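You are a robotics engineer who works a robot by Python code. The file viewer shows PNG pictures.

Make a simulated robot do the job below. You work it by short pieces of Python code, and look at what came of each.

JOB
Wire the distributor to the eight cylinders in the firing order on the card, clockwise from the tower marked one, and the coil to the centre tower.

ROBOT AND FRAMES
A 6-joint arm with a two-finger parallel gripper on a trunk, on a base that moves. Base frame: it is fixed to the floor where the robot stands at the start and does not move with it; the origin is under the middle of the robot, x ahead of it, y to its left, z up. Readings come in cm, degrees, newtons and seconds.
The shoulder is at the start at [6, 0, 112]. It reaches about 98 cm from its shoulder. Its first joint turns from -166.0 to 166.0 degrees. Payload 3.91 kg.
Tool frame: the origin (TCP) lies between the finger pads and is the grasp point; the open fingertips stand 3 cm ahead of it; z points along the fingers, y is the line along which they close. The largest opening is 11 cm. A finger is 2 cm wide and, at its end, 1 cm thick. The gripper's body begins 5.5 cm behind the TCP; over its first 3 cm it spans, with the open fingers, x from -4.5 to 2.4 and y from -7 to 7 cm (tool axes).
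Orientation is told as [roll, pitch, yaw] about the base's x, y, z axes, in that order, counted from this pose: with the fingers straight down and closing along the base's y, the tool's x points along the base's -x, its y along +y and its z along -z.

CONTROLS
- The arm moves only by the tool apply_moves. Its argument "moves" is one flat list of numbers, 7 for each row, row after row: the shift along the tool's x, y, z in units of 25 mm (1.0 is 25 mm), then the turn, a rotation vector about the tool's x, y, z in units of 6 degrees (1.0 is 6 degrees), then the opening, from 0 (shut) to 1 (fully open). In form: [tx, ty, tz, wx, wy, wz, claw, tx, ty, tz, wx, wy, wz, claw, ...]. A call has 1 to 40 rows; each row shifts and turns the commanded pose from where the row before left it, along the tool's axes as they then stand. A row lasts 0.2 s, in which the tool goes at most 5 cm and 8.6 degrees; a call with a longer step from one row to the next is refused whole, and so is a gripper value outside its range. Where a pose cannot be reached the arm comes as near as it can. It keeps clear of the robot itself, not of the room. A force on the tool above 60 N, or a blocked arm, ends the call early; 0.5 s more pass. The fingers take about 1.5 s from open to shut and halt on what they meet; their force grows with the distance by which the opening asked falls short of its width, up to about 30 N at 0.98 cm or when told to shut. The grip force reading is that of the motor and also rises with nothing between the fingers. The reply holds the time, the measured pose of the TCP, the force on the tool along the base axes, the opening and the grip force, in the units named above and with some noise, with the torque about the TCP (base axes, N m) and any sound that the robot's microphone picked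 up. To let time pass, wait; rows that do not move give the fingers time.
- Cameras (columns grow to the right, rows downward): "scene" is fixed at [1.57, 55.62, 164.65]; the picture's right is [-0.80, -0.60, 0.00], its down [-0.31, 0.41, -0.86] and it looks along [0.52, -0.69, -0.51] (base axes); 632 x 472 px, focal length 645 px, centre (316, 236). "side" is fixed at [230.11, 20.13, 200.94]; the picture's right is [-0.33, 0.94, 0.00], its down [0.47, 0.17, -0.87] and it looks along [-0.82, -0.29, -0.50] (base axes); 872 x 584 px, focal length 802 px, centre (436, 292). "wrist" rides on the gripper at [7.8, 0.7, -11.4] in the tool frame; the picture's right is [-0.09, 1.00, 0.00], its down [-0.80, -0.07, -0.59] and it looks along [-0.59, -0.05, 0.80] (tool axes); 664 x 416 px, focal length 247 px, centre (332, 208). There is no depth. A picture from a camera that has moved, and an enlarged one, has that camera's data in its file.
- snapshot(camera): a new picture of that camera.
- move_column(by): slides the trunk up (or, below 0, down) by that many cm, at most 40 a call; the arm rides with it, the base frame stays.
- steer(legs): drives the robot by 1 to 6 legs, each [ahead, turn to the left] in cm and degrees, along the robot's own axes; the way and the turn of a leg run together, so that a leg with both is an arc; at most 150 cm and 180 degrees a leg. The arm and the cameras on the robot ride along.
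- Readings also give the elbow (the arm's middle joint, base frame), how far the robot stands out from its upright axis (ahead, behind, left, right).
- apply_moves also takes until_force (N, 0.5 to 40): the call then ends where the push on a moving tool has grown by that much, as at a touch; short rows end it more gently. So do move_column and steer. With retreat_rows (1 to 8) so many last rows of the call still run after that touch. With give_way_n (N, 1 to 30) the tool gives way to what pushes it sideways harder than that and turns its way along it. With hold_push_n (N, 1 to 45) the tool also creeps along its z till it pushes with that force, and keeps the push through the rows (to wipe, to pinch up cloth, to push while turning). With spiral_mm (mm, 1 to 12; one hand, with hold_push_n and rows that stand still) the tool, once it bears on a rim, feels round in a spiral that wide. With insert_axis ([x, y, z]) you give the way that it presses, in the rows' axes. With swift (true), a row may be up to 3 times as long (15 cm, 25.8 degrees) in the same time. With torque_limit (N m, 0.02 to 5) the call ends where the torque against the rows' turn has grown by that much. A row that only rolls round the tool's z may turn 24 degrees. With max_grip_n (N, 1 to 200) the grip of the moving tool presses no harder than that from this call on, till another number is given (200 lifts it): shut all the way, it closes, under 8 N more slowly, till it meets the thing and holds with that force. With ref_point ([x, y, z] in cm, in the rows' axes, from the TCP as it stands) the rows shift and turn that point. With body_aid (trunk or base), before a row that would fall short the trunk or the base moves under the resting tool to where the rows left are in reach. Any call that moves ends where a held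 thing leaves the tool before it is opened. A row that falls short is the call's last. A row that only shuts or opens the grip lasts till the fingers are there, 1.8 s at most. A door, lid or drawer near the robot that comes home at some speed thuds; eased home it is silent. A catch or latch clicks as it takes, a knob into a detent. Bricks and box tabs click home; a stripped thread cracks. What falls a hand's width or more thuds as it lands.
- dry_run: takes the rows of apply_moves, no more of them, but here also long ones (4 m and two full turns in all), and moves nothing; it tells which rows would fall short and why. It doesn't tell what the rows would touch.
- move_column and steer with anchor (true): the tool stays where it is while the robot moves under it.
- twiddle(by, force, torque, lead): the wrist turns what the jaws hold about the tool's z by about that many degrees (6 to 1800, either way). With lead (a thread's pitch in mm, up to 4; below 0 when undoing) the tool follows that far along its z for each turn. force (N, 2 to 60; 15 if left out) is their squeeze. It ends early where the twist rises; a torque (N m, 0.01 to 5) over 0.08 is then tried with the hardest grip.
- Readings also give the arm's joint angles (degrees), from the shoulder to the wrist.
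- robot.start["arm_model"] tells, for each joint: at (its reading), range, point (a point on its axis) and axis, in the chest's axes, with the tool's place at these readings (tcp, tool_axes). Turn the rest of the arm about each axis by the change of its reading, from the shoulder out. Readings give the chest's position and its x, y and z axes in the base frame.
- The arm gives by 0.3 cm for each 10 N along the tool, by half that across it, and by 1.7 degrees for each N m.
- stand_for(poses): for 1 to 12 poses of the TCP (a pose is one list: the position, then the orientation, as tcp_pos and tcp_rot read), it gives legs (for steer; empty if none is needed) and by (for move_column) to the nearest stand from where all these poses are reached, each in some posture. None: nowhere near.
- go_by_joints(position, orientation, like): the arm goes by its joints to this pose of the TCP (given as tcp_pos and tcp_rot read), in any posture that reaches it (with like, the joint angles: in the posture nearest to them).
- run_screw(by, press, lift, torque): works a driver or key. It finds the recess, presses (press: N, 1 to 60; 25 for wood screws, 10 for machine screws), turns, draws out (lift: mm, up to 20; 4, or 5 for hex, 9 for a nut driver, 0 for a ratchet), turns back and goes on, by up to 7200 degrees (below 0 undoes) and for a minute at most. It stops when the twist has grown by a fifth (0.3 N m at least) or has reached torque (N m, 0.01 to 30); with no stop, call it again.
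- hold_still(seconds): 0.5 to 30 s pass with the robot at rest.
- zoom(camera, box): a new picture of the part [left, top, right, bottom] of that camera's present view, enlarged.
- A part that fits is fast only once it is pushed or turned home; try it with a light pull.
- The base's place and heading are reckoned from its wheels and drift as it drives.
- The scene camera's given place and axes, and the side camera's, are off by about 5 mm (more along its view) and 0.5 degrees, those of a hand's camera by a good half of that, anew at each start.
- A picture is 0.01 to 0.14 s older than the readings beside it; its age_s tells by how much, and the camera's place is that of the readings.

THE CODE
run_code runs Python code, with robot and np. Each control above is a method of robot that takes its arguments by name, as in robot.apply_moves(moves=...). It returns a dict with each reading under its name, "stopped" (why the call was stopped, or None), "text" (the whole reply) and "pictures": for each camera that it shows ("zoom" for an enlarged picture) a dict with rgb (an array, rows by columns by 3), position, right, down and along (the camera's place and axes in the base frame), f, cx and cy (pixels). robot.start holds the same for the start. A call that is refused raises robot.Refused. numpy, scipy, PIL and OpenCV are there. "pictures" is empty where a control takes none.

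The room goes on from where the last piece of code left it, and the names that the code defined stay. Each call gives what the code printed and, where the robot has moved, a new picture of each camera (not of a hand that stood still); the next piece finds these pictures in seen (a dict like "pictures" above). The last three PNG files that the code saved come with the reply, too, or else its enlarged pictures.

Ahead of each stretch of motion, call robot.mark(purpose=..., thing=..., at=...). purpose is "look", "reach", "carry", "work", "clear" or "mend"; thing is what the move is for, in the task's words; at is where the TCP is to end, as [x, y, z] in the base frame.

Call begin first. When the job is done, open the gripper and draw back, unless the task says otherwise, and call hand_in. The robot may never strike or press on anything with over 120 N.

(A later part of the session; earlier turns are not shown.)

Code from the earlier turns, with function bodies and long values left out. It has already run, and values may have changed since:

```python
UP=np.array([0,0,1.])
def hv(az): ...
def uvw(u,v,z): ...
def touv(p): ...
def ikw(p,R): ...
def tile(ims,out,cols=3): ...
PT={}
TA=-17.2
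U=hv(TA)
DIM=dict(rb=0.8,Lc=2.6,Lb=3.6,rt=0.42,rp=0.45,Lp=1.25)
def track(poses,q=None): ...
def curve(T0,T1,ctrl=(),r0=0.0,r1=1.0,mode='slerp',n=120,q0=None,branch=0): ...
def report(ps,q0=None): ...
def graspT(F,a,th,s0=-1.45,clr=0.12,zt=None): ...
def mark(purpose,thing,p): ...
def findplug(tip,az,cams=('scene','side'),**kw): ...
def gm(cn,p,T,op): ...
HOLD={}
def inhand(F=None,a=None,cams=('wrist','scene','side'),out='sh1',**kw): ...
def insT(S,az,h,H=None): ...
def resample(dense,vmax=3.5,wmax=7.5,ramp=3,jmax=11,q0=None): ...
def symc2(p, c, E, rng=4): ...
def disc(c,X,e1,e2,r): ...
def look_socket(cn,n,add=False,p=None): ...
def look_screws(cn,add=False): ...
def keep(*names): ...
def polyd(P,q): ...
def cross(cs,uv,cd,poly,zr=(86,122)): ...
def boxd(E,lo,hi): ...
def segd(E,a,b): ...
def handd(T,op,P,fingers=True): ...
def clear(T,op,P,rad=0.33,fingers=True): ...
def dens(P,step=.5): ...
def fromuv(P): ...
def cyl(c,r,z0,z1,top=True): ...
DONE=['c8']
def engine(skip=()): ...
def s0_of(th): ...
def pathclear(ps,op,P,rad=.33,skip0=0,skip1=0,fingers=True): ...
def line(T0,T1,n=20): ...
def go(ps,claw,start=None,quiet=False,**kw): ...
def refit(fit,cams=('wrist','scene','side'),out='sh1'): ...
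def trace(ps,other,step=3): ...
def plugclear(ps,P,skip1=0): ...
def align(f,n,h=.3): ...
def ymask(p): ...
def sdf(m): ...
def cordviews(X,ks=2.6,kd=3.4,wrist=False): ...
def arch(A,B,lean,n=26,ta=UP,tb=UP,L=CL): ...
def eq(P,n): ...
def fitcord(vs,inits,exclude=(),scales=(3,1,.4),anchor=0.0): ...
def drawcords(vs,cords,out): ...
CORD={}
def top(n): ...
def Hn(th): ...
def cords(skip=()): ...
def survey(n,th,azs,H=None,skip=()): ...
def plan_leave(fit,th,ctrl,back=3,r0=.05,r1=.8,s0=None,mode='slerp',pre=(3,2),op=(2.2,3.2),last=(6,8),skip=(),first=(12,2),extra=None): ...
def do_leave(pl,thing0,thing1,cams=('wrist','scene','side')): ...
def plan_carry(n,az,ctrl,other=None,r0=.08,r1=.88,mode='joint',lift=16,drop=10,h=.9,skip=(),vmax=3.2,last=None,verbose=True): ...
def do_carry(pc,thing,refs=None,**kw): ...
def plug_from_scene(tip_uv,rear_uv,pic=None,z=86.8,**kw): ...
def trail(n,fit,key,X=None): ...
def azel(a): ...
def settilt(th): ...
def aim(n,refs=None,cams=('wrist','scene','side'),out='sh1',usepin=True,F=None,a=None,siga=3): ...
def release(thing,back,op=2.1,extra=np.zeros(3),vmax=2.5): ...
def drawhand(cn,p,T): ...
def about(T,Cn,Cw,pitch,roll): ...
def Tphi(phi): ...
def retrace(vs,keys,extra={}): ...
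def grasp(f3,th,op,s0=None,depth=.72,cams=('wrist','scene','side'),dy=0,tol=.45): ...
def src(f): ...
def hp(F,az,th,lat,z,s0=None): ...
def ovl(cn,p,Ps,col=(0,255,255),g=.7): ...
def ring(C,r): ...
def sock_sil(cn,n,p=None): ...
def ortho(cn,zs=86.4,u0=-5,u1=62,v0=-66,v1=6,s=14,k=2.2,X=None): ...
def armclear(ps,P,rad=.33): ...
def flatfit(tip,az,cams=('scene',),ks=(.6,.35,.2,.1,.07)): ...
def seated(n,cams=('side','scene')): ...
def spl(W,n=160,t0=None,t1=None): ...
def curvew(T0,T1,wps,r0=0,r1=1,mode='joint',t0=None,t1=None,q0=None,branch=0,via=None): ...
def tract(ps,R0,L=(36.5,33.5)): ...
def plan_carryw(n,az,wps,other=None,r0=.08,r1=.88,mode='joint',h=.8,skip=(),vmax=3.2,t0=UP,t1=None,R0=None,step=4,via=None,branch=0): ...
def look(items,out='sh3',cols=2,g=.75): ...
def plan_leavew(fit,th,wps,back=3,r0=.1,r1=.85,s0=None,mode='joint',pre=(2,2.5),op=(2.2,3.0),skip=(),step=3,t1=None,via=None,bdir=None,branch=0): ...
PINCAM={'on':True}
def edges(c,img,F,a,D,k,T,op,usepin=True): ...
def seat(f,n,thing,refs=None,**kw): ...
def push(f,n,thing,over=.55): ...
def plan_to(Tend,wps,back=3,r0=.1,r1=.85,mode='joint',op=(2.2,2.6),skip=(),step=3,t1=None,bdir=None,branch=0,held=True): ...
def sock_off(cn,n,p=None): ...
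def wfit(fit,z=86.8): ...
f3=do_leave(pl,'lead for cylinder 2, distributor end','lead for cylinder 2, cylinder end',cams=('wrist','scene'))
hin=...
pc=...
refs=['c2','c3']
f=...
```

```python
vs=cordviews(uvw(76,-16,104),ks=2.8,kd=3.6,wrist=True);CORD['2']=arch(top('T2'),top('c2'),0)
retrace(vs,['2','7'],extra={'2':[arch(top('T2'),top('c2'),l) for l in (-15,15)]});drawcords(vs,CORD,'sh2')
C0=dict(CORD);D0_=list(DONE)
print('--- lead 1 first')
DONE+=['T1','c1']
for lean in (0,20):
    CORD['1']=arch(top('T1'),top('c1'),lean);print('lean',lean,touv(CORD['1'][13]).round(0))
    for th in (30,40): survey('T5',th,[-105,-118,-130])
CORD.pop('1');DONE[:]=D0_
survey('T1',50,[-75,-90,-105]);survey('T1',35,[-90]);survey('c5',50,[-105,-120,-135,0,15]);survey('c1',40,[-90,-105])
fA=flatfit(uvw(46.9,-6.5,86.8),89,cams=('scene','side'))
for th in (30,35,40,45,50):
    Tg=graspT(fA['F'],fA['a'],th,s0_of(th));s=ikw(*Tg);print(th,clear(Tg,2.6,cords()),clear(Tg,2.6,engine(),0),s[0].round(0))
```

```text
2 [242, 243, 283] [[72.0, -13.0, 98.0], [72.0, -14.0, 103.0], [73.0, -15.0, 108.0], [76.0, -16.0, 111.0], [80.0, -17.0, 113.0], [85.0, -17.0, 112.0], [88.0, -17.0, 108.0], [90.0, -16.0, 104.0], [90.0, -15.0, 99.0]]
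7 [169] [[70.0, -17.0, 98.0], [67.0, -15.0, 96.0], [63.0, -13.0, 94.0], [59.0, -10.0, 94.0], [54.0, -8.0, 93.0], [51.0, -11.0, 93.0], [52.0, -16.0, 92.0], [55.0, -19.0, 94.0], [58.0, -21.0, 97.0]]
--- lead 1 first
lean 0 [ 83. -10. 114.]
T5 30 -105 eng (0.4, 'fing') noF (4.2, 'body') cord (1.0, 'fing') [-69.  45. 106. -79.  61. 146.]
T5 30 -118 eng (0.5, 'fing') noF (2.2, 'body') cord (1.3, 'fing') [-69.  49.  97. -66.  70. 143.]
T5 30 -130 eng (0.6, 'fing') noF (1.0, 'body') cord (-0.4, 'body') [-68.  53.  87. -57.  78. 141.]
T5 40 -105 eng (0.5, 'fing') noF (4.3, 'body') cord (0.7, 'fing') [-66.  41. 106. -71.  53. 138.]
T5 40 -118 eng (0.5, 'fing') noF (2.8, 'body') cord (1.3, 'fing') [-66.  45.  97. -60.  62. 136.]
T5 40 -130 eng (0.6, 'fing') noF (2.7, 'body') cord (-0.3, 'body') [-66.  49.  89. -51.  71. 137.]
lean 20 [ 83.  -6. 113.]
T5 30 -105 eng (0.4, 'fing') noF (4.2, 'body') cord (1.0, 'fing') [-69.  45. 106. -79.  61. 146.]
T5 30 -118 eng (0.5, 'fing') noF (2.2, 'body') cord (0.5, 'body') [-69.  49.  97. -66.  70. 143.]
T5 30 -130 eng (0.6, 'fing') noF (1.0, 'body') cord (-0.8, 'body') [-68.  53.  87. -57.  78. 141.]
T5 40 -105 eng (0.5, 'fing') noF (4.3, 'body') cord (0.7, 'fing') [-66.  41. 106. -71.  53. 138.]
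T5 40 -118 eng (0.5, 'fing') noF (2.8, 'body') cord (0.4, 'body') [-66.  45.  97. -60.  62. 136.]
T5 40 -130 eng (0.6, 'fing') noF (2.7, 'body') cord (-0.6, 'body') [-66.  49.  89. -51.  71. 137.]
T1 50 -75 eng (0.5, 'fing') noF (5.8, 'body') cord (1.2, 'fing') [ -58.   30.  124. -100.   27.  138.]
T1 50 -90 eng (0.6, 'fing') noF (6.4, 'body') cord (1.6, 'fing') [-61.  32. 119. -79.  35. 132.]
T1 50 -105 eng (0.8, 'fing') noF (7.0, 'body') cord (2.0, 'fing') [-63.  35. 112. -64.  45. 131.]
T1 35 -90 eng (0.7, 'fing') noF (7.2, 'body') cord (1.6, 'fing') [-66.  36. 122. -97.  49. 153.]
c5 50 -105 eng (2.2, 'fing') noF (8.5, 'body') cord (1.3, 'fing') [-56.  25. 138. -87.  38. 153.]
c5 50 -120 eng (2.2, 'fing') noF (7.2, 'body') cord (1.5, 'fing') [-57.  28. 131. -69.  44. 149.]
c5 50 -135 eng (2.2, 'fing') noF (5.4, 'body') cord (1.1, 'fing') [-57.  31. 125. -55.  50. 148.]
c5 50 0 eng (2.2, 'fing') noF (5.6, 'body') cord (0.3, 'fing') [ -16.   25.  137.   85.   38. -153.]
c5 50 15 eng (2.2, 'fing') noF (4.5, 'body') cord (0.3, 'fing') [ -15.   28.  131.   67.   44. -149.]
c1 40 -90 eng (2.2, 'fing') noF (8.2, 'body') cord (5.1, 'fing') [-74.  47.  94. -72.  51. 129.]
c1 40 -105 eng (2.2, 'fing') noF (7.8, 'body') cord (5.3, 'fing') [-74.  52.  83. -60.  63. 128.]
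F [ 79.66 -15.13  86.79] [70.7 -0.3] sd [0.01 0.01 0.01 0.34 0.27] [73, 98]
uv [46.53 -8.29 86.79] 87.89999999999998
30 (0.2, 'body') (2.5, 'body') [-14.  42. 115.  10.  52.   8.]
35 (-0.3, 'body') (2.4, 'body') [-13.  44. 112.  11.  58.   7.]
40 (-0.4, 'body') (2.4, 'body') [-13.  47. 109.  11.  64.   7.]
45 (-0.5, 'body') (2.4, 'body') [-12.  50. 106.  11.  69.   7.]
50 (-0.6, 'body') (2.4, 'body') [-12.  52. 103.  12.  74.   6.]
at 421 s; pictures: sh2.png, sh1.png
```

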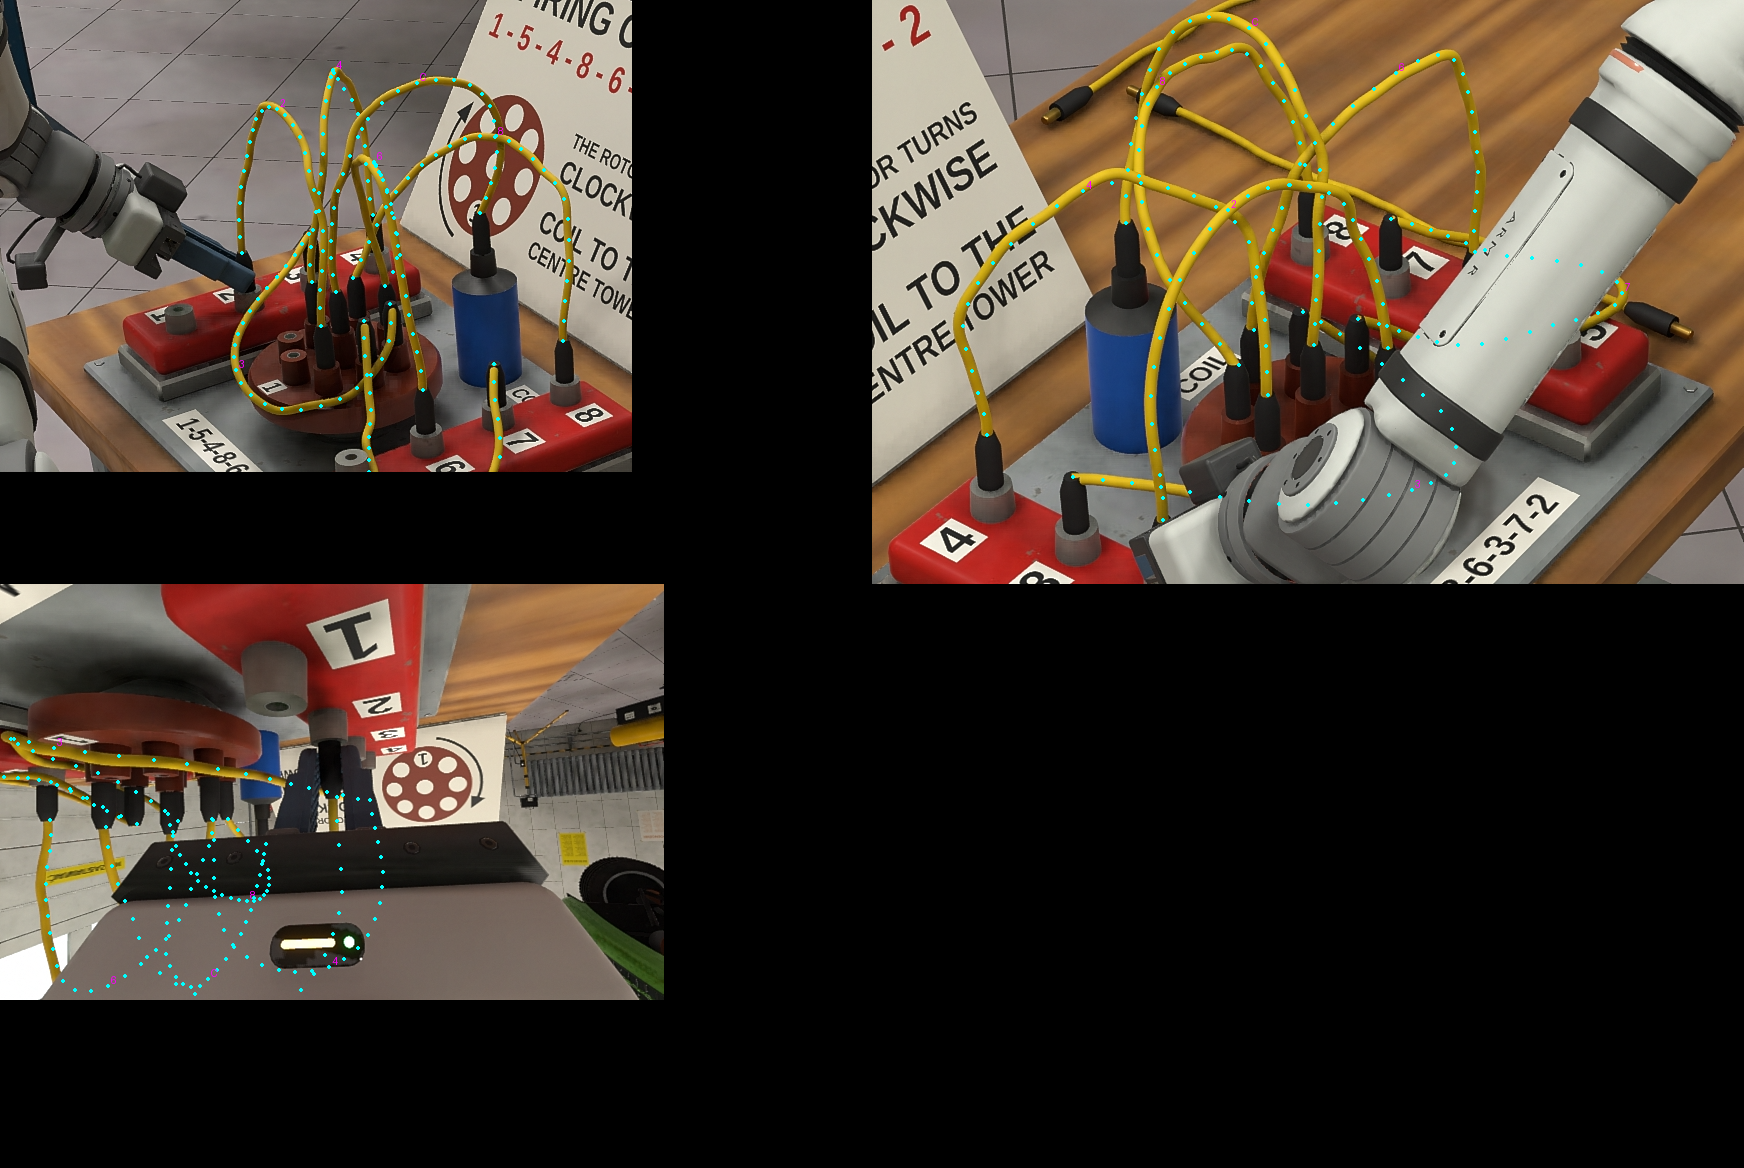

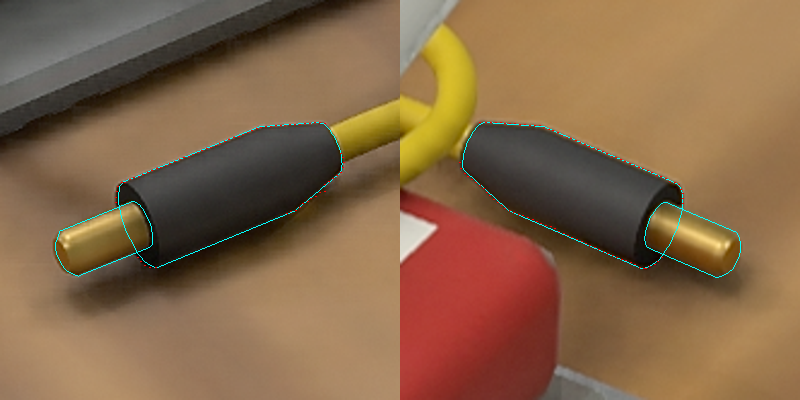

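```python
for th in (30,33): survey('c5',th,[-110,-120,-130,-140])
pl=plan_leavew(fA,31,[uvw(86,-2,106),uvw(68,1,108),uvw(52,-5,104)],back=5,r0=.05,r1=.85,mode='joint',op=(2.2,2.6),pre=(0,4.5))
```

```text
c5 30 -110 eng (2.2, 'fing') noF (7.2, 'body') cord (1.2, 'fing') [-65.  35. 136. -90.  60. 171.]
c5 30 -120 eng (2.2, 'fing') noF (7.1, 'body') cord (1.3, 'fing') [-65.  37. 131. -78.  62. 166.]
c5 30 -130 eng (2.2, 'fing') noF (6.0, 'body') cord (1.0, 'fing') [-64.  39. 125. -67.  65. 162.]
c5 30 -140 eng (2.2, 'fing') noF (4.6, 'body') cord (0.7, 'fing') [-63.  41. 119. -58.  69. 160.]
c5 33 -110 eng (2.2, 'fing') noF (7.5, 'body') cord (1.2, 'fing') [-64.  34. 137. -89.  57. 168.]
c5 33 -120 eng (2.2, 'fing') noF (7.4, 'body') cord (1.4, 'fing') [-64.  35. 131. -77.  59. 164.]
c5 33 -130 eng (2.2, 'fing') noF (6.1, 'body') cord (1.1, 'fing') [-63.  37. 125. -66.  63. 161.]
c5 33 -140 eng (2.2, 'fing') noF (4.6, 'body') cord (0.8, 'fing') [-62.  40. 119. -57.  67. 159.]
rows 23 margin 26.8 min|q5| 58.2 max dq [7. 4. 4. 6. 3. 9.] end [-14.  37. 115.  10.  58.   9.]
cords ((1.4, 'fing'), 22) engine ((3.6, 'fing'), 2) arm (6.3, 16) (12.8, 22) end cords (0.0, 'body') end eng (2.5, 'body')
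[ 91. -13.  98.] cam [95.  2. 99.] tool -105 -41 [-69.  54.  79. -60.  61. 122.] (1.0, 'fing') (0.3, 'fing')
[ 91.  -6. 103.] cam [ 95.   8. 105.] tool -107 -42 [-74.  47.  82. -55.  66. 120.] (5.9, 'fing') (6.3, 'fing')
[ 84.  -1. 107.] cam [ 90.  12. 111.] tool -127 -50 [-75.  38.  90. -38.  75. 104.] (11.9, 'fing') (12.1, 'fing')
[ 75.   1. 108.] cam [ 82.  12. 116.] tool -159 -59 [-68.  29.  99. -21.  77.  86.] (12.8, 'fing') (14.0, 'fing')
[ 66.   1. 108.] cam [ 73.   7. 120.] tool 159 -63 [-56.  22. 110.  -6.  74.  64.] (11.0, 'box') (14.5, 'fing')
[ 57.  -2. 106.] cam [ 60.   0. 121.] tool 115 -62 [-36.  19. 119.   6.  70.  36.] (4.6, 'box') (10.8, 'fing')
[ 49.  -7. 101.] cam [ 50.  -7. 116.] tool 88 -59 [-19.  25. 119.  12.  65.  13.] (4.7, 'body') (7.0, 'fing')
[ 46. -11.  95.] cam [ 47. -10. 110.] tool 88 -59 [-14.  36. 116.  10.  59.   9.] (1.7, 'fing') (5.6, 'fing')
[ 46. -11.  94.] cam [ 47. -10. 109.] tool 88 -59 [-14.  37. 115.  10.  58.   9.] (1.4, 'fing') (5.4, 'fing')
at 421 s; pictures: none, as the robot has not moved
```

```python
f3=do_leave(pl,'lead for cylinder 2, cylinder end','lead for cylinder 5, cylinder end')
ims=[]
for n in ('c2','T2'): ims+=seated(n,('side',))
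tile(ims,'sh3',4)
```

```text
t 421.6 stop None err [-0.19  0.05 -0.04] [-0.17 -0.03 -0.16] F [-0.2, -0.3, -1.0] Tq [0.02, -0.02, -0.03] open 2.16 0.0 None
t 426.6 stop None err [-0.14  0.01  0.04] [-0.03  0.24  0.24] F [0.0, 0.1, -0.7] Tq [0.0, 0.01, 0.0] open 2.56 0.1 None
moved [-0.08 -0.01 -0.06] F [ 79.57 -15.14  86.74] [71.  -1.6] [108, 69, 101] [0.01 0.01 0.02 0.24 0.44]
c2 [ 0.   -0.01 -0.03] [1.2 0.8] [100]
T2 [ 0.   -0.09 -0.03] [1.3 0.3] [84]
at 427 s; pictures: scene, wrist, side, sh1.png, wz.png, sh3.png
```

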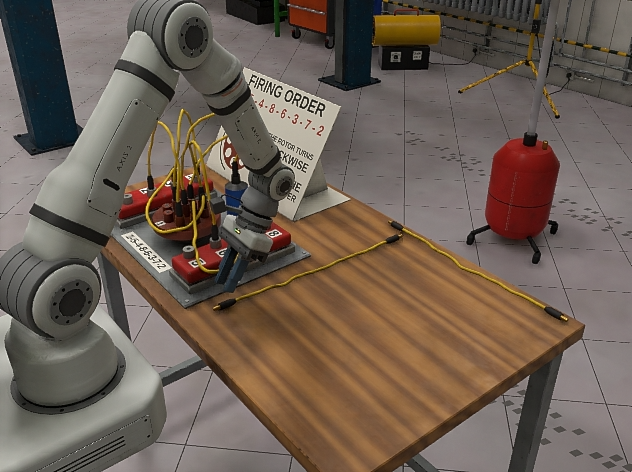

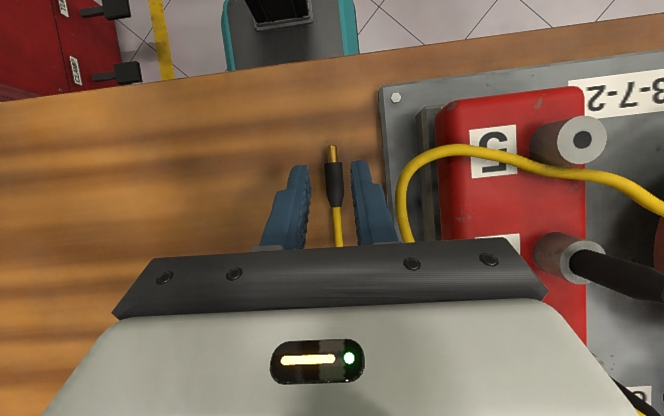

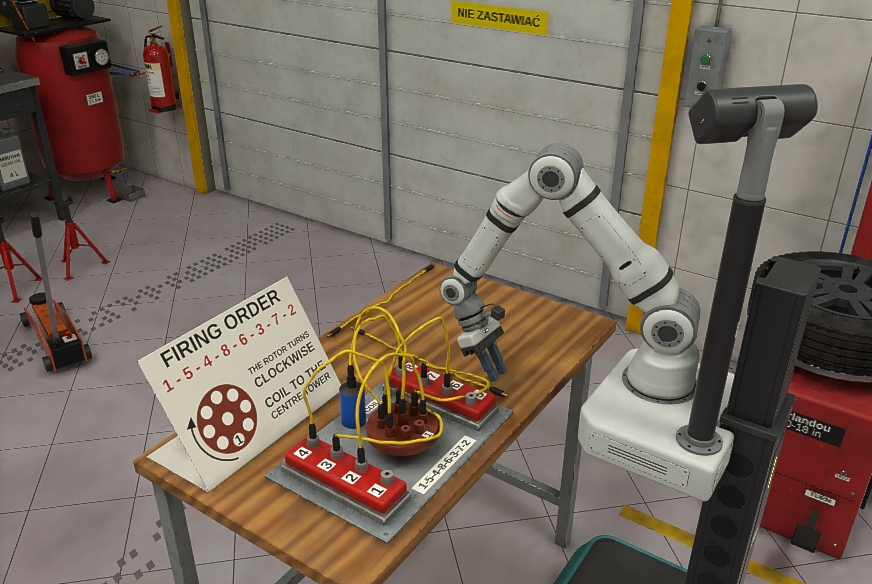

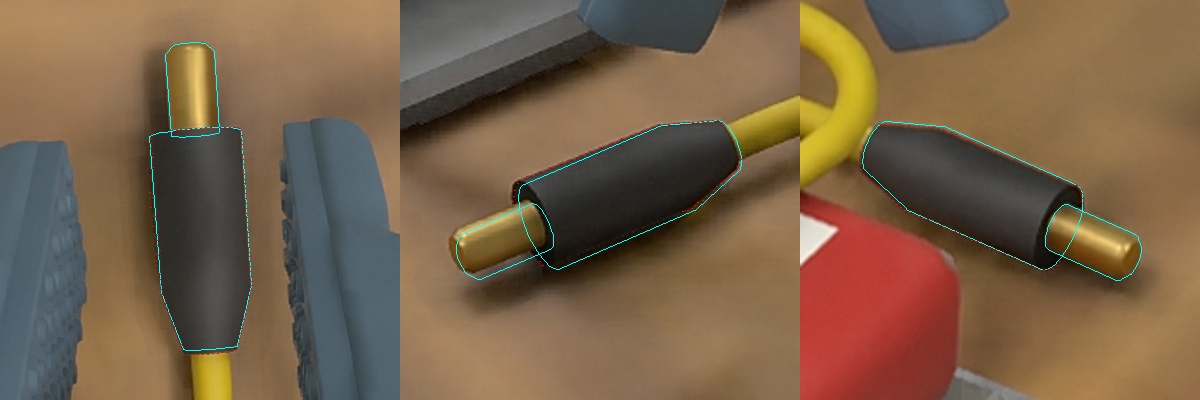

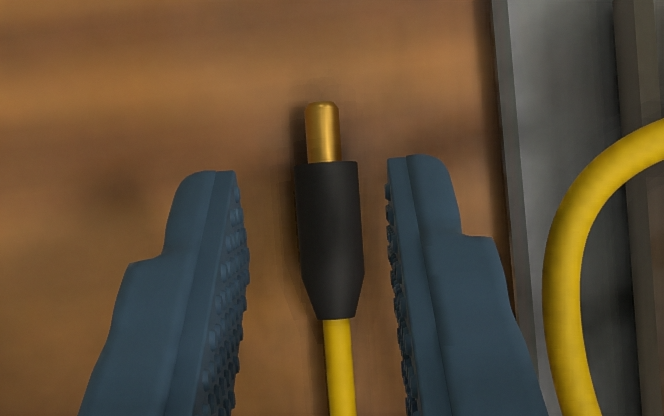

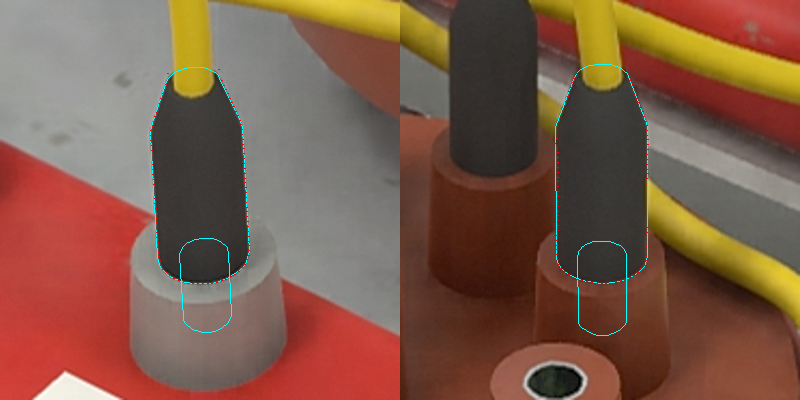

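```python
f3['F'][2]=86.79;f3['a']=hv(azel(f3['a'])[0])
f=grasp(f3,31,2.6,depth=.68,cams=('wrist','scene','side'))
if f is not None:
    settilt(31); print(HOLD)
    Th=insT(PT['c5'],TA-128,DIM['Lp']+.8);hin=hv(TA-128);print(touv(Th[0]))
    pc=plan_carryw('c5',-128,[uvw(46.5,-8,99),uvw(52,-4,105),uvw(59,-3.5,104)],r0=.18,r1=.92,mode='joint',t1=hin*.5-UP*.8,R0=uvw(44.7,-52,86.8),step=2)
```

```text
t 429.4 stop stopped in row 6: the force on the tool changed by as much as was asked; the commanded pose now lies on the row's line, as far along as the tool got err [ 0.21  0.09 -0.04] [ 0.03  0.23 -0.16] F [0.0, 0.0, 1.6] Tq [-0.01, -0.03, 0.03] open 2.56 0.1 None
open 1.35 30.4 [0.5, 0.2, 0.4]
in hand F [1.21 0.01 3.34] tilt 31.0 yaw -0.1 sd [0.01 0.01 0.02 0.26 0.68] [58, 19, 41]
moved [ 0.18 -0.06  0.06] [71.  -0.2]
{'F': array([1.21, 0.  , 3.34]), 'a': array([0.86, 0.  , 0.52])}
[60.8  -7.3  98.86]
rows 22 margin 12.3 min|q5| 53.8 max dq [ 4.  4.  2.  6.  3. 10.] end [-64.  35. 127. -68.  65. 160.]
cords ((0.8, 'body'), 0) engine ((2.6, 'fing'), 21) plug-eng (3.0, 19) plug-cords (1.5, 21) arm (2.2, 7) (10.2, 0)
seated: eng (2.2, 'fing') cords (1.0, 'fing') [-64.  38. 126. -69.  64. 163.]
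[47. -8. 88.] pin 88,0 tool 88,-59 q [-14.  41. 115.  10.  54.   8.] c (0.8, 'body') trail [ 45. -48.]
[46. -7. 92.] pin 88,0 tool 88,-59 q [-14.  35. 117.  10.  58.   9.] c (2.4, 'fing') trail [ 45. -47.]
[46. -5. 97.] pin 87,-1 tool 109,-58 q [-20.  29. 119.   1.  64.  26.] c (5.1, 'fing') trail [ 45. -44.]
[47. -4. 99.] pin 88,-7 tool 130,-55 q [-27.  26. 120.  -8.  68.  44.] c (2.7, 'wrist') trail [ 45. -41.]
[ 48.  -3. 101.] pin 90,-16 tool 150,-52 q [-35.  24. 120. -16.  71.  61.] c (1.7, 'wrist') trail [ 45. -39.]
[ 49.  -3. 102.] pin 94,-28 tool 168,-49 q [-43.  23. 122. -23.  73.  79.] c (4.5, 'wrist') trail [ 46. -36.]
[ 51.  -3. 102.] pin 100,-42 tool -176,-45 q [-51.  23. 123. -30.  74.  96.] c (6.6, 'body') trail [ 46. -34.]
[ 54.  -3. 102.] pin 107,-56 tool -161,-41 q [-58.  23. 124. -38.  73. 113.] c (8.2, 'body') trail [ 46. -32.]
[ 56.  -4. 102.] pin 114,-70 tool -147,-37 q [-63.  25. 125. -47.  71. 130.] c (8.6, 'fing') trail [ 47. -32.]
[ 59.  -6. 100.] pin 123,-84 tool -133,-33 q [-66.  29. 127. -59.  68. 149.] c (6.8, 'fing') trail [ 47. -32.]
[60. -9. 97.] pin -166,-90 tool -128,-31 q [-64.  34. 127. -67.  65. 159.] c (3.6, 'fing') trail [ 47. -32.]
[59. -9. 96.] pin -166,-90 tool -128,-31 q [-64.  35. 127. -68.  65. 160.] c (2.7, 'fing') trail [ 47. -32.]
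at 430 s; pictures: scene, wrist, side, sh1.png
```

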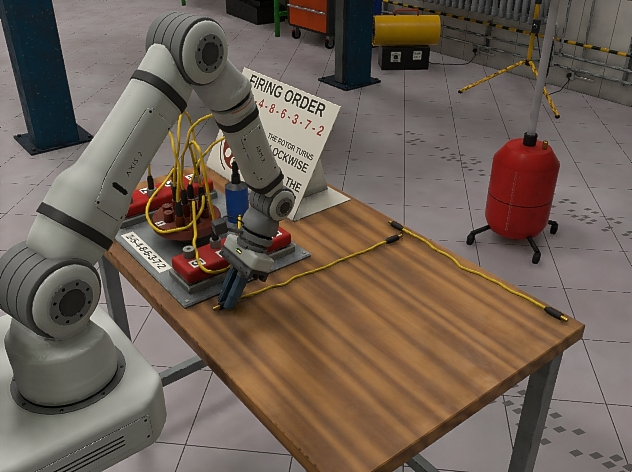

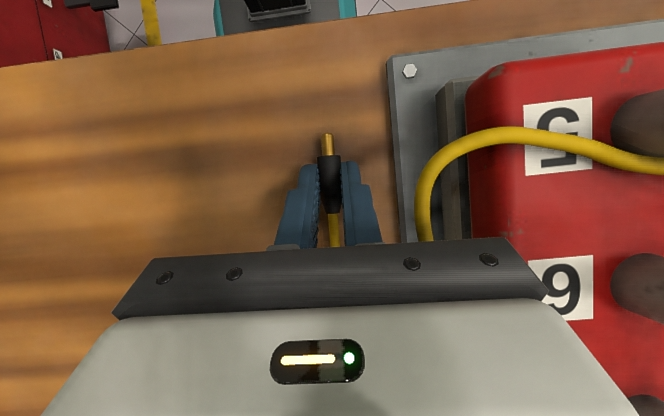

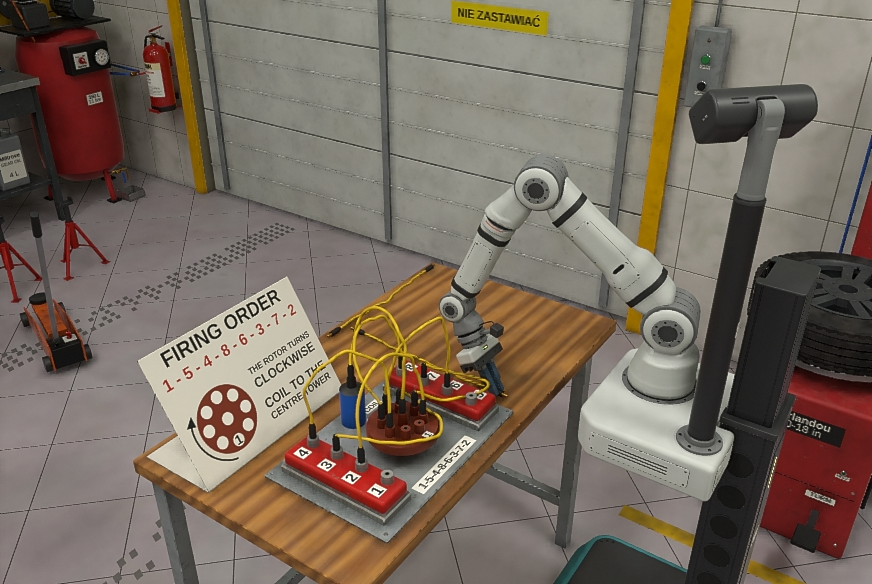

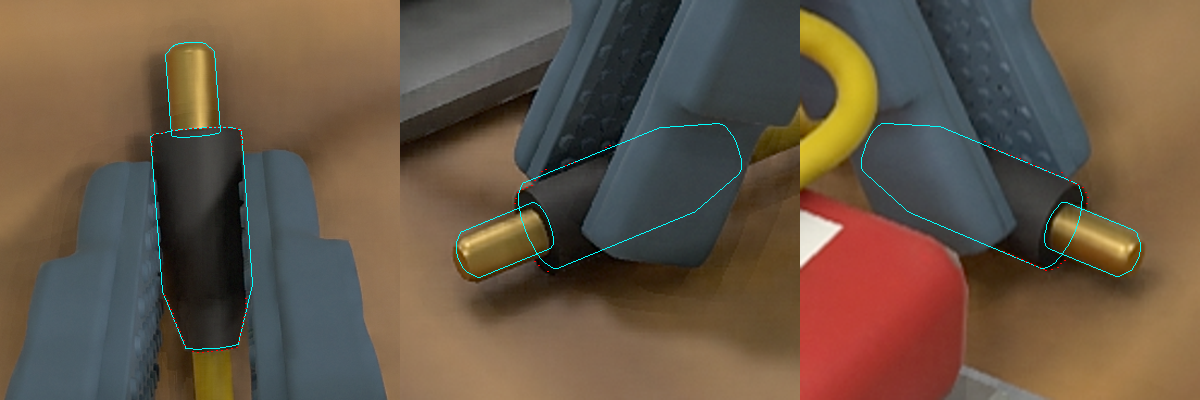

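```python
for r0,r1 in ((.2,.93),):
    pc=plan_carryw('c5',-128,[uvw(45,-8,98),uvw(48,-5,104.5),uvw(57,-4,104.5)],r0=r0,r1=r1,mode='slerp',t0=UP*.95-U*.15,t1=hin*.5-UP*.8,R0=uvw(44.7,-52,86.8),step=2)
```

```text
rows 21 margin 7.8 min|q5| 39.3 max dq [ 4.  7.  5.  6.  5. 11.] end [-64.  35. 127. -68.  65. 160.]
cords ((0.8, 'body'), 0) engine ((2.6, 'fing'), 20) plug-eng (3.0, 18) plug-cords (1.5, 20) arm (9.6, 0) (10.3, 0)
seated: eng (2.2, 'fing') cords (1.0, 'fing') [-64.  38. 126. -69.  64. 163.]
[46. -8. 88.] pin 88,0 tool 88,-59 q [-14.  41. 115.  10.  54.   8.] c (0.8, 'body') trail [ 45. -48.]
[45. -7. 92.] pin 88,0 tool 88,-59 q [-13.  35. 118.   9.  57.   8.] c (3.2, 'fing') trail [ 45. -47.]
[45. -5. 97.] pin 85,-10 tool 92,-69 q [-15.  22. 127.   6.  52.  17.] c (6.1, 'fing') trail [ 45. -43.]
[ 46.  -4. 100.] pin 82,-24 tool 118,-80 q [-22.  11. 133.  -1.  45.  34.] c (7.9, 'fing') trail [ 45. -40.]
[ 48.  -4. 101.] pin 79,-35 tool -164,-82 q [-30.   6. 137. -13.  40.  56.] c (8.8, 'body') trail [ 45. -37.]
[ 50.  -4. 102.] pin 78,-44 tool -138,-74 q [-38.   4. 139. -25.  39.  77.] c (8.6, 'body') trail [ 45. -36.]
[ 51.  -4. 102.] pin 76,-53 tool -130,-66 q [-46.   5. 139. -38.  41.  99.] c (8.6, 'body') trail [ 46. -34.]
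[ 54.  -4. 102.] pin 74,-64 tool -128,-56 q [-54.   9. 138. -50.  47. 121.] c (8.9, 'body') trail [ 46. -33.]
[ 57.  -5. 101.] pin 72,-77 tool -127,-44 q [-62.  18. 135. -59.  56. 142.] c (7.8, 'fing') trail [ 46. -33.]
[59. -8. 98.] pin 70,-90 tool -128,-31 q [-65.  31. 128. -66.  66. 157.] c (5.3, 'fing') trail [ 46. -33.]
[59. -9. 96.] pin -133,-90 tool -128,-31 q [-64.  35. 127. -68.  65. 160.] c (2.7, 'fing') trail [ 46. -33.]
[59. -9. 96.] pin -133,-90 tool -128,-31 q [-64.  35. 127. -68.  65. 160.] c (2.7, 'fing') trail [ 46. -33.]
at 430 s; pictures: none, as the robot has not moved
```

```python
refs=['c5','c6'];PINCAM['on']=False
if pc['ok']: f=do_carry(pc,'lead for cylinder 5, cylinder end',refs)
look([('scene',uvw(53,-22,92),3),('side',uvw(55,-22,95),4)])
```

```text
t 434.8 stop None err [-0.08  0.17  0.23] [-0.06 -0.34 -0.1 ] F [-0.5, 0.8, 0.3] Tq [-0.04, -0.02, 0.0] open 1.35 30.2 None
refs [('c5', [-0.07, 0.03]), ('c6', [-0.08, -0.3])] shift [0.27 0.13 0.21]
in hand [1.23 0.01 3.24] 29.7 tip-socket [0.33 0.36 1.26] lean [1.3 0.8] [99, 7, 0] [0.03 0.02 0.   0.4  0.65]
at 436 s; pictures: scene, wrist, side, sh1.png, sh3.png
```

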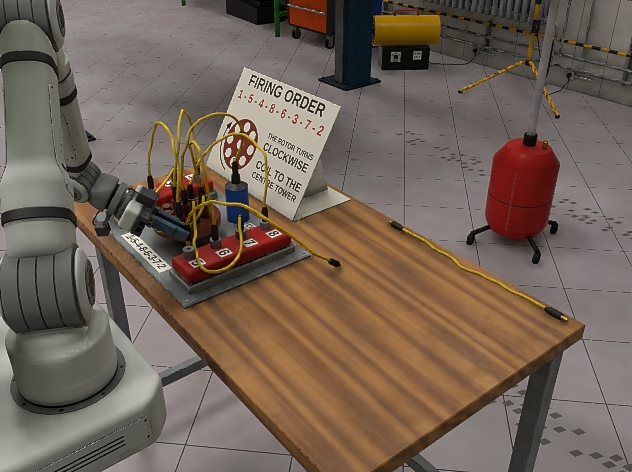

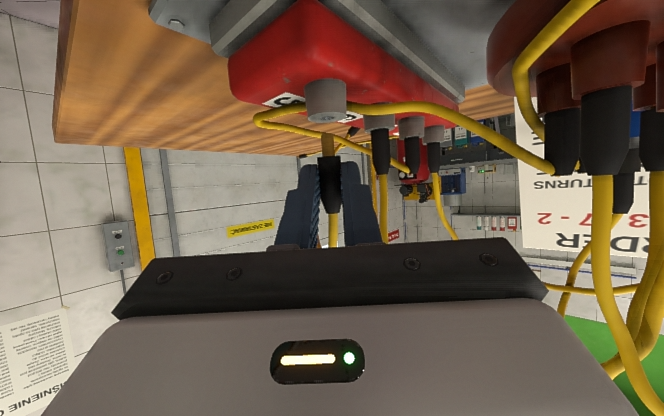

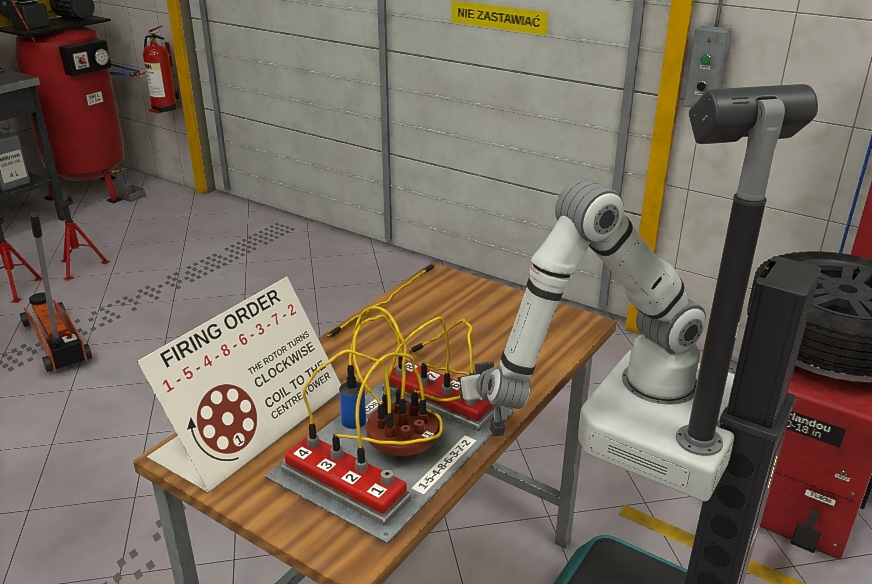

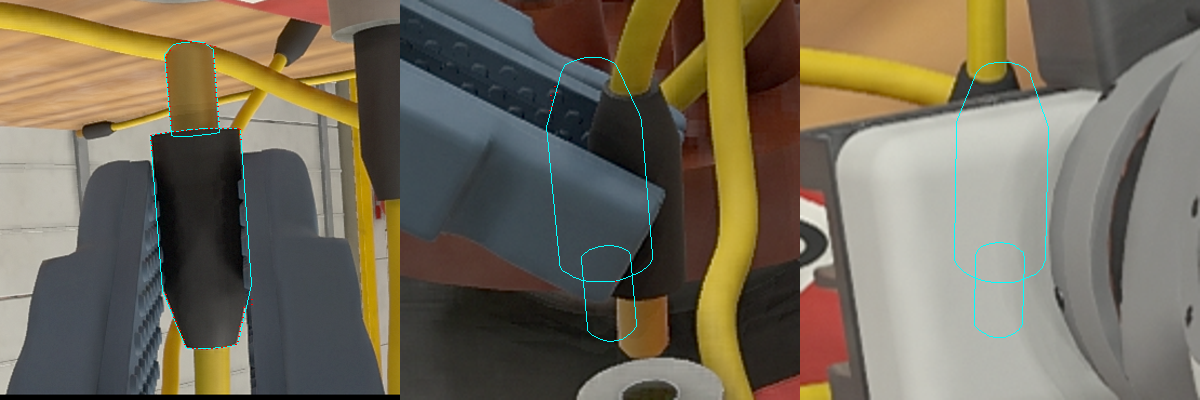

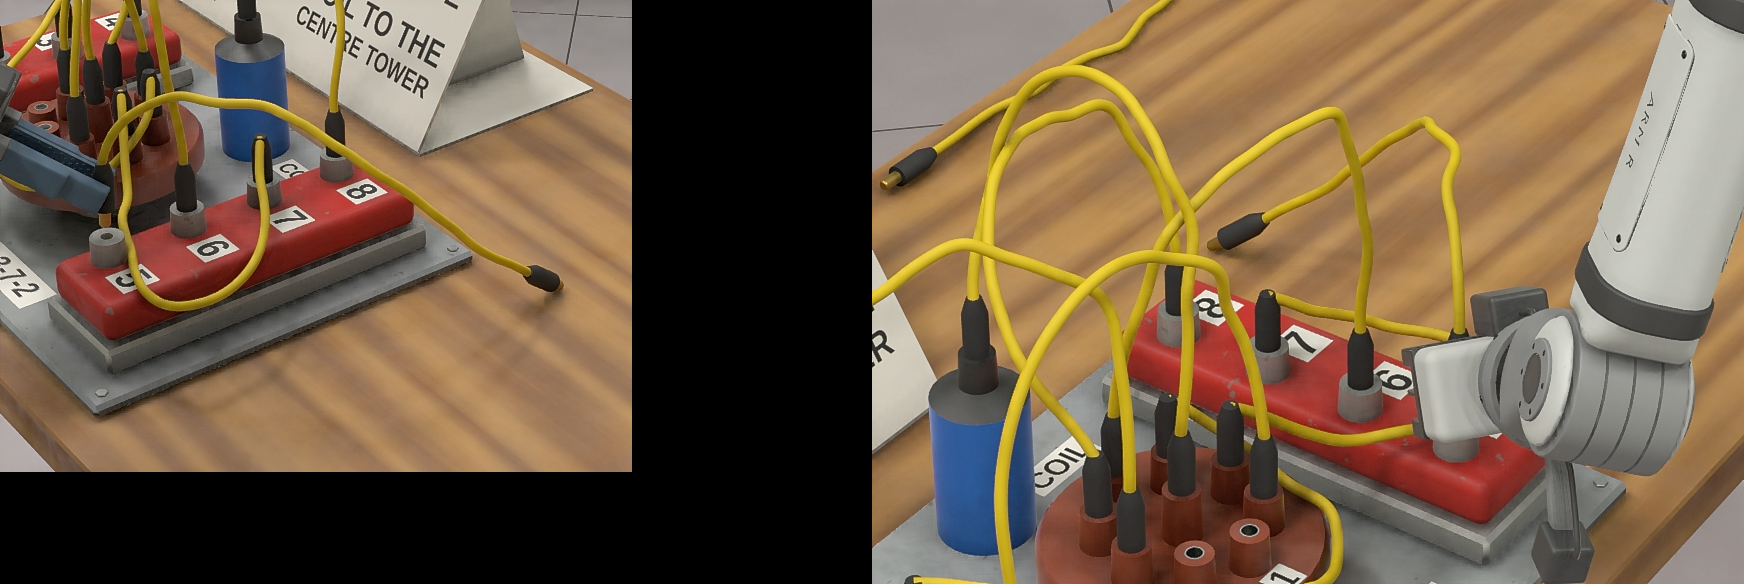

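```python
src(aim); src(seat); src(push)
refs=['c5']; PINCAM['on']=True
f=aim('c5',refs)
print(f)
```

```text
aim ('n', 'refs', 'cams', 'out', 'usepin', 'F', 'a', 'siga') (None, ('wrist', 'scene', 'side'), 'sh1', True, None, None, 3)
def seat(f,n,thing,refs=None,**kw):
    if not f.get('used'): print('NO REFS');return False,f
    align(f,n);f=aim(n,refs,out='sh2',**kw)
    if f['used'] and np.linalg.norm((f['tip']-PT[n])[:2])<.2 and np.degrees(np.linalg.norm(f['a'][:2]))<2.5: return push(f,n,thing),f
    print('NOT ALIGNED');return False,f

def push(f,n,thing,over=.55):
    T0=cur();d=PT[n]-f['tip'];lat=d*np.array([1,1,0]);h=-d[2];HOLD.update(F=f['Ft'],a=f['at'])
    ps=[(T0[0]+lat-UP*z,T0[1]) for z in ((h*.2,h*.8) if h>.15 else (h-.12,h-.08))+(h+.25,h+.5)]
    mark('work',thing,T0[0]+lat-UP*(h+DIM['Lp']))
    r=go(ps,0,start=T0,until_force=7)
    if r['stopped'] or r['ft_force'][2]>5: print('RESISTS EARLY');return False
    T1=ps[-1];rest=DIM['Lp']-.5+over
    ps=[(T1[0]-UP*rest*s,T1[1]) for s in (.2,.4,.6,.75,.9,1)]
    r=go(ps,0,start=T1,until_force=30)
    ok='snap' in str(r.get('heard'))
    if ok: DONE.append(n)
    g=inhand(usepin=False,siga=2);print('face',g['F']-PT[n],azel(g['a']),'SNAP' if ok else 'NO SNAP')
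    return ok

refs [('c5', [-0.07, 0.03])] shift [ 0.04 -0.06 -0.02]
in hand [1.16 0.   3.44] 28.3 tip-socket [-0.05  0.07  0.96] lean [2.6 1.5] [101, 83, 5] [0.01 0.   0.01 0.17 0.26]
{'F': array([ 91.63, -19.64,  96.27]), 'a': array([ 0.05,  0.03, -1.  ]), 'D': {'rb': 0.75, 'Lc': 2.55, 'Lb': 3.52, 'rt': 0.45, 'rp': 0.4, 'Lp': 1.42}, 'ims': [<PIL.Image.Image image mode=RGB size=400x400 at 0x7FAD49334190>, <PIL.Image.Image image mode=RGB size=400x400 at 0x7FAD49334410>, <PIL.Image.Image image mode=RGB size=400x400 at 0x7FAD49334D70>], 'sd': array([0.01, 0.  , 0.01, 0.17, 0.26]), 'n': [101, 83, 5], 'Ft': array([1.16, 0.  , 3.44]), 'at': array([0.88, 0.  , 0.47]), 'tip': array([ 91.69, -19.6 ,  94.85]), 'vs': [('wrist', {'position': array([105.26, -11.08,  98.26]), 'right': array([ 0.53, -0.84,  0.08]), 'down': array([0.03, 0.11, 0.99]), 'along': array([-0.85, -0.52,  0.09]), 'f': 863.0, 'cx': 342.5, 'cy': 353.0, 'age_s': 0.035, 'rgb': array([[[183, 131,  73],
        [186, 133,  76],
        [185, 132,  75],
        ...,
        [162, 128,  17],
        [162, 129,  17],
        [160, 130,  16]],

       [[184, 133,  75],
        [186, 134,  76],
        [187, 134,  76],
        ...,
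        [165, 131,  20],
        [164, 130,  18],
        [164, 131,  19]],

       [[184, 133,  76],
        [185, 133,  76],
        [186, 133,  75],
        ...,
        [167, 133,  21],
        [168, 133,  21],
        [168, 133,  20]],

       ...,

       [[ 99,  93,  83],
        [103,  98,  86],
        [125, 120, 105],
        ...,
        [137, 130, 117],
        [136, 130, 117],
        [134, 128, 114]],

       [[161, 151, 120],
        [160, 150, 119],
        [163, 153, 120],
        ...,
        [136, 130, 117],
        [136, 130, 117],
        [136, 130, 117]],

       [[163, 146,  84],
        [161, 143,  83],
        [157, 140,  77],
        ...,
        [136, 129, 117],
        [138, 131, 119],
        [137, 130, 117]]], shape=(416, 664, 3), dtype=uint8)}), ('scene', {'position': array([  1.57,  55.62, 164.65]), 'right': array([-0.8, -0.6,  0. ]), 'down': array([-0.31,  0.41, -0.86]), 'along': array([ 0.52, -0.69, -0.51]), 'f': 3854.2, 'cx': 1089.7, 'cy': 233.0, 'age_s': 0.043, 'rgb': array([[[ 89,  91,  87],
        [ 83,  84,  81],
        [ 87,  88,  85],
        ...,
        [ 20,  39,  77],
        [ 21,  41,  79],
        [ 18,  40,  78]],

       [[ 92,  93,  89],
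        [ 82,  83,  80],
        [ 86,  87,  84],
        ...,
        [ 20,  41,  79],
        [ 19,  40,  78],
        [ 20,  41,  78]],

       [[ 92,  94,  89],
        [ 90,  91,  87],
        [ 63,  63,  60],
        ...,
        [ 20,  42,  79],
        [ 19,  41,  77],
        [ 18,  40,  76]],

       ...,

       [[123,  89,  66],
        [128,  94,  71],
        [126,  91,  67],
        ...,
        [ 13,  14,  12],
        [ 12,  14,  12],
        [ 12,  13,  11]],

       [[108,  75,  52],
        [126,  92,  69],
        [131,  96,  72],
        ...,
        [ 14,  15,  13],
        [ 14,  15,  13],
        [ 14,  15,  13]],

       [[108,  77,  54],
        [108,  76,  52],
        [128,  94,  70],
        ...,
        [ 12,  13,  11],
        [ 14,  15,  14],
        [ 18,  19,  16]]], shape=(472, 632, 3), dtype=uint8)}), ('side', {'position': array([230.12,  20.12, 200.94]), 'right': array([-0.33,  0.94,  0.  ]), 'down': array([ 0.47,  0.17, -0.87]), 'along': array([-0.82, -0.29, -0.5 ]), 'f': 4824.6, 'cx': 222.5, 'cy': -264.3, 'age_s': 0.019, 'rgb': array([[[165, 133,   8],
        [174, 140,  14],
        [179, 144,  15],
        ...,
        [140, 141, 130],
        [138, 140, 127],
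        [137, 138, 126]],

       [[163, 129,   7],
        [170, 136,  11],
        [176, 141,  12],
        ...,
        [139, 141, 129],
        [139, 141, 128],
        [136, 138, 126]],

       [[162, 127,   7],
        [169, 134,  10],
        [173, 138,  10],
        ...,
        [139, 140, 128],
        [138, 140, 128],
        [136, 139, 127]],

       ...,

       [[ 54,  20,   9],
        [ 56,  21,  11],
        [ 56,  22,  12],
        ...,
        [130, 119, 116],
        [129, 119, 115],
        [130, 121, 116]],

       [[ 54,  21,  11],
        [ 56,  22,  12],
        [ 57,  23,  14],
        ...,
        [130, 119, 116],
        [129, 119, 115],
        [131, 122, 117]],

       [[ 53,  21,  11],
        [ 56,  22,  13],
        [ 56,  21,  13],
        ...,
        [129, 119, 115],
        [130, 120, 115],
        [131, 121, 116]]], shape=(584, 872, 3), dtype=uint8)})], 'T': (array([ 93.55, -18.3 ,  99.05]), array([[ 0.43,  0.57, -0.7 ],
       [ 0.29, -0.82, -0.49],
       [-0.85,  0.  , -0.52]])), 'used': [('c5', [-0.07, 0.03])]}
at 436 s; pictures: sh1.png
```

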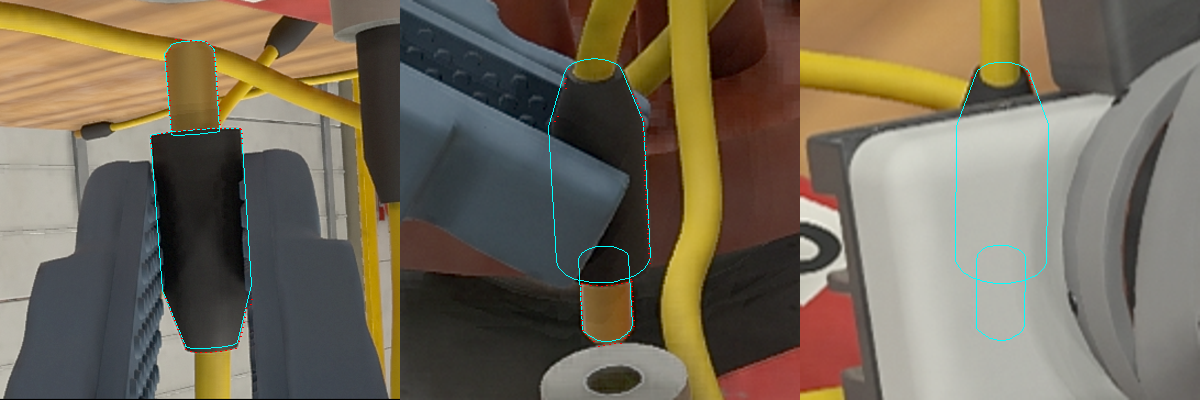

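```python
ok,f=seat(f,'c5','lead for cylinder 5, cylinder end',refs)
print(ok,DONE)
```

```text
t 436.9 stop None err [-0.04 -0.15 -0.21] [-0.14 -0.39 -0.08] F [-0.1, 0.0, -0.3] Tq [-0.01, -0.05, 0.01] open 1.35 29.9 None
refs [('c5', [-0.01, -0.12])] shift [-0.02 -0.01  0.11]
in hand [1.19 0.01 3.35] 28.2 tip-socket [ 0.01 -0.06  0.23] lean [ 0.4 -0. ] [102, 90, 14] [0.01 0.   0.01 0.15 0.22]
t 438.0 stop None err [ 0.05 -0.03  0.39] [-0.12  0.15  0.12] F [1.3, 0.0, 3.1] Tq [-0.04, 0.01, 0.05] open 1.35 29.9 None
t 439.8 stop None err [0.02 0.05 0.54] [-0.43  0.68  0.16] F [0.7, -0.5, 15.7] Tq [-0.23, 0.27, 0.03] open 1.34 30.0 snap
in hand F [1.18 0.02 3.34] tilt 27.9 yaw -0.0 sd [0.02 0.01 0.01 0.31 0.43] [59, 57, 23]
face [ 0.01  0.03 -0.07] [-88.2 -89.7] SNAP
True ['c8', 'T8', 'c6', 'T6', 'TC', 'coil', 'T4', 'c4', 'T3', 'c3', 'T7', 'c7', 'T2', 'c2', 'c5']
at 440 s; pictures: scene, wrist, side, sh2.png, sh1.png
```

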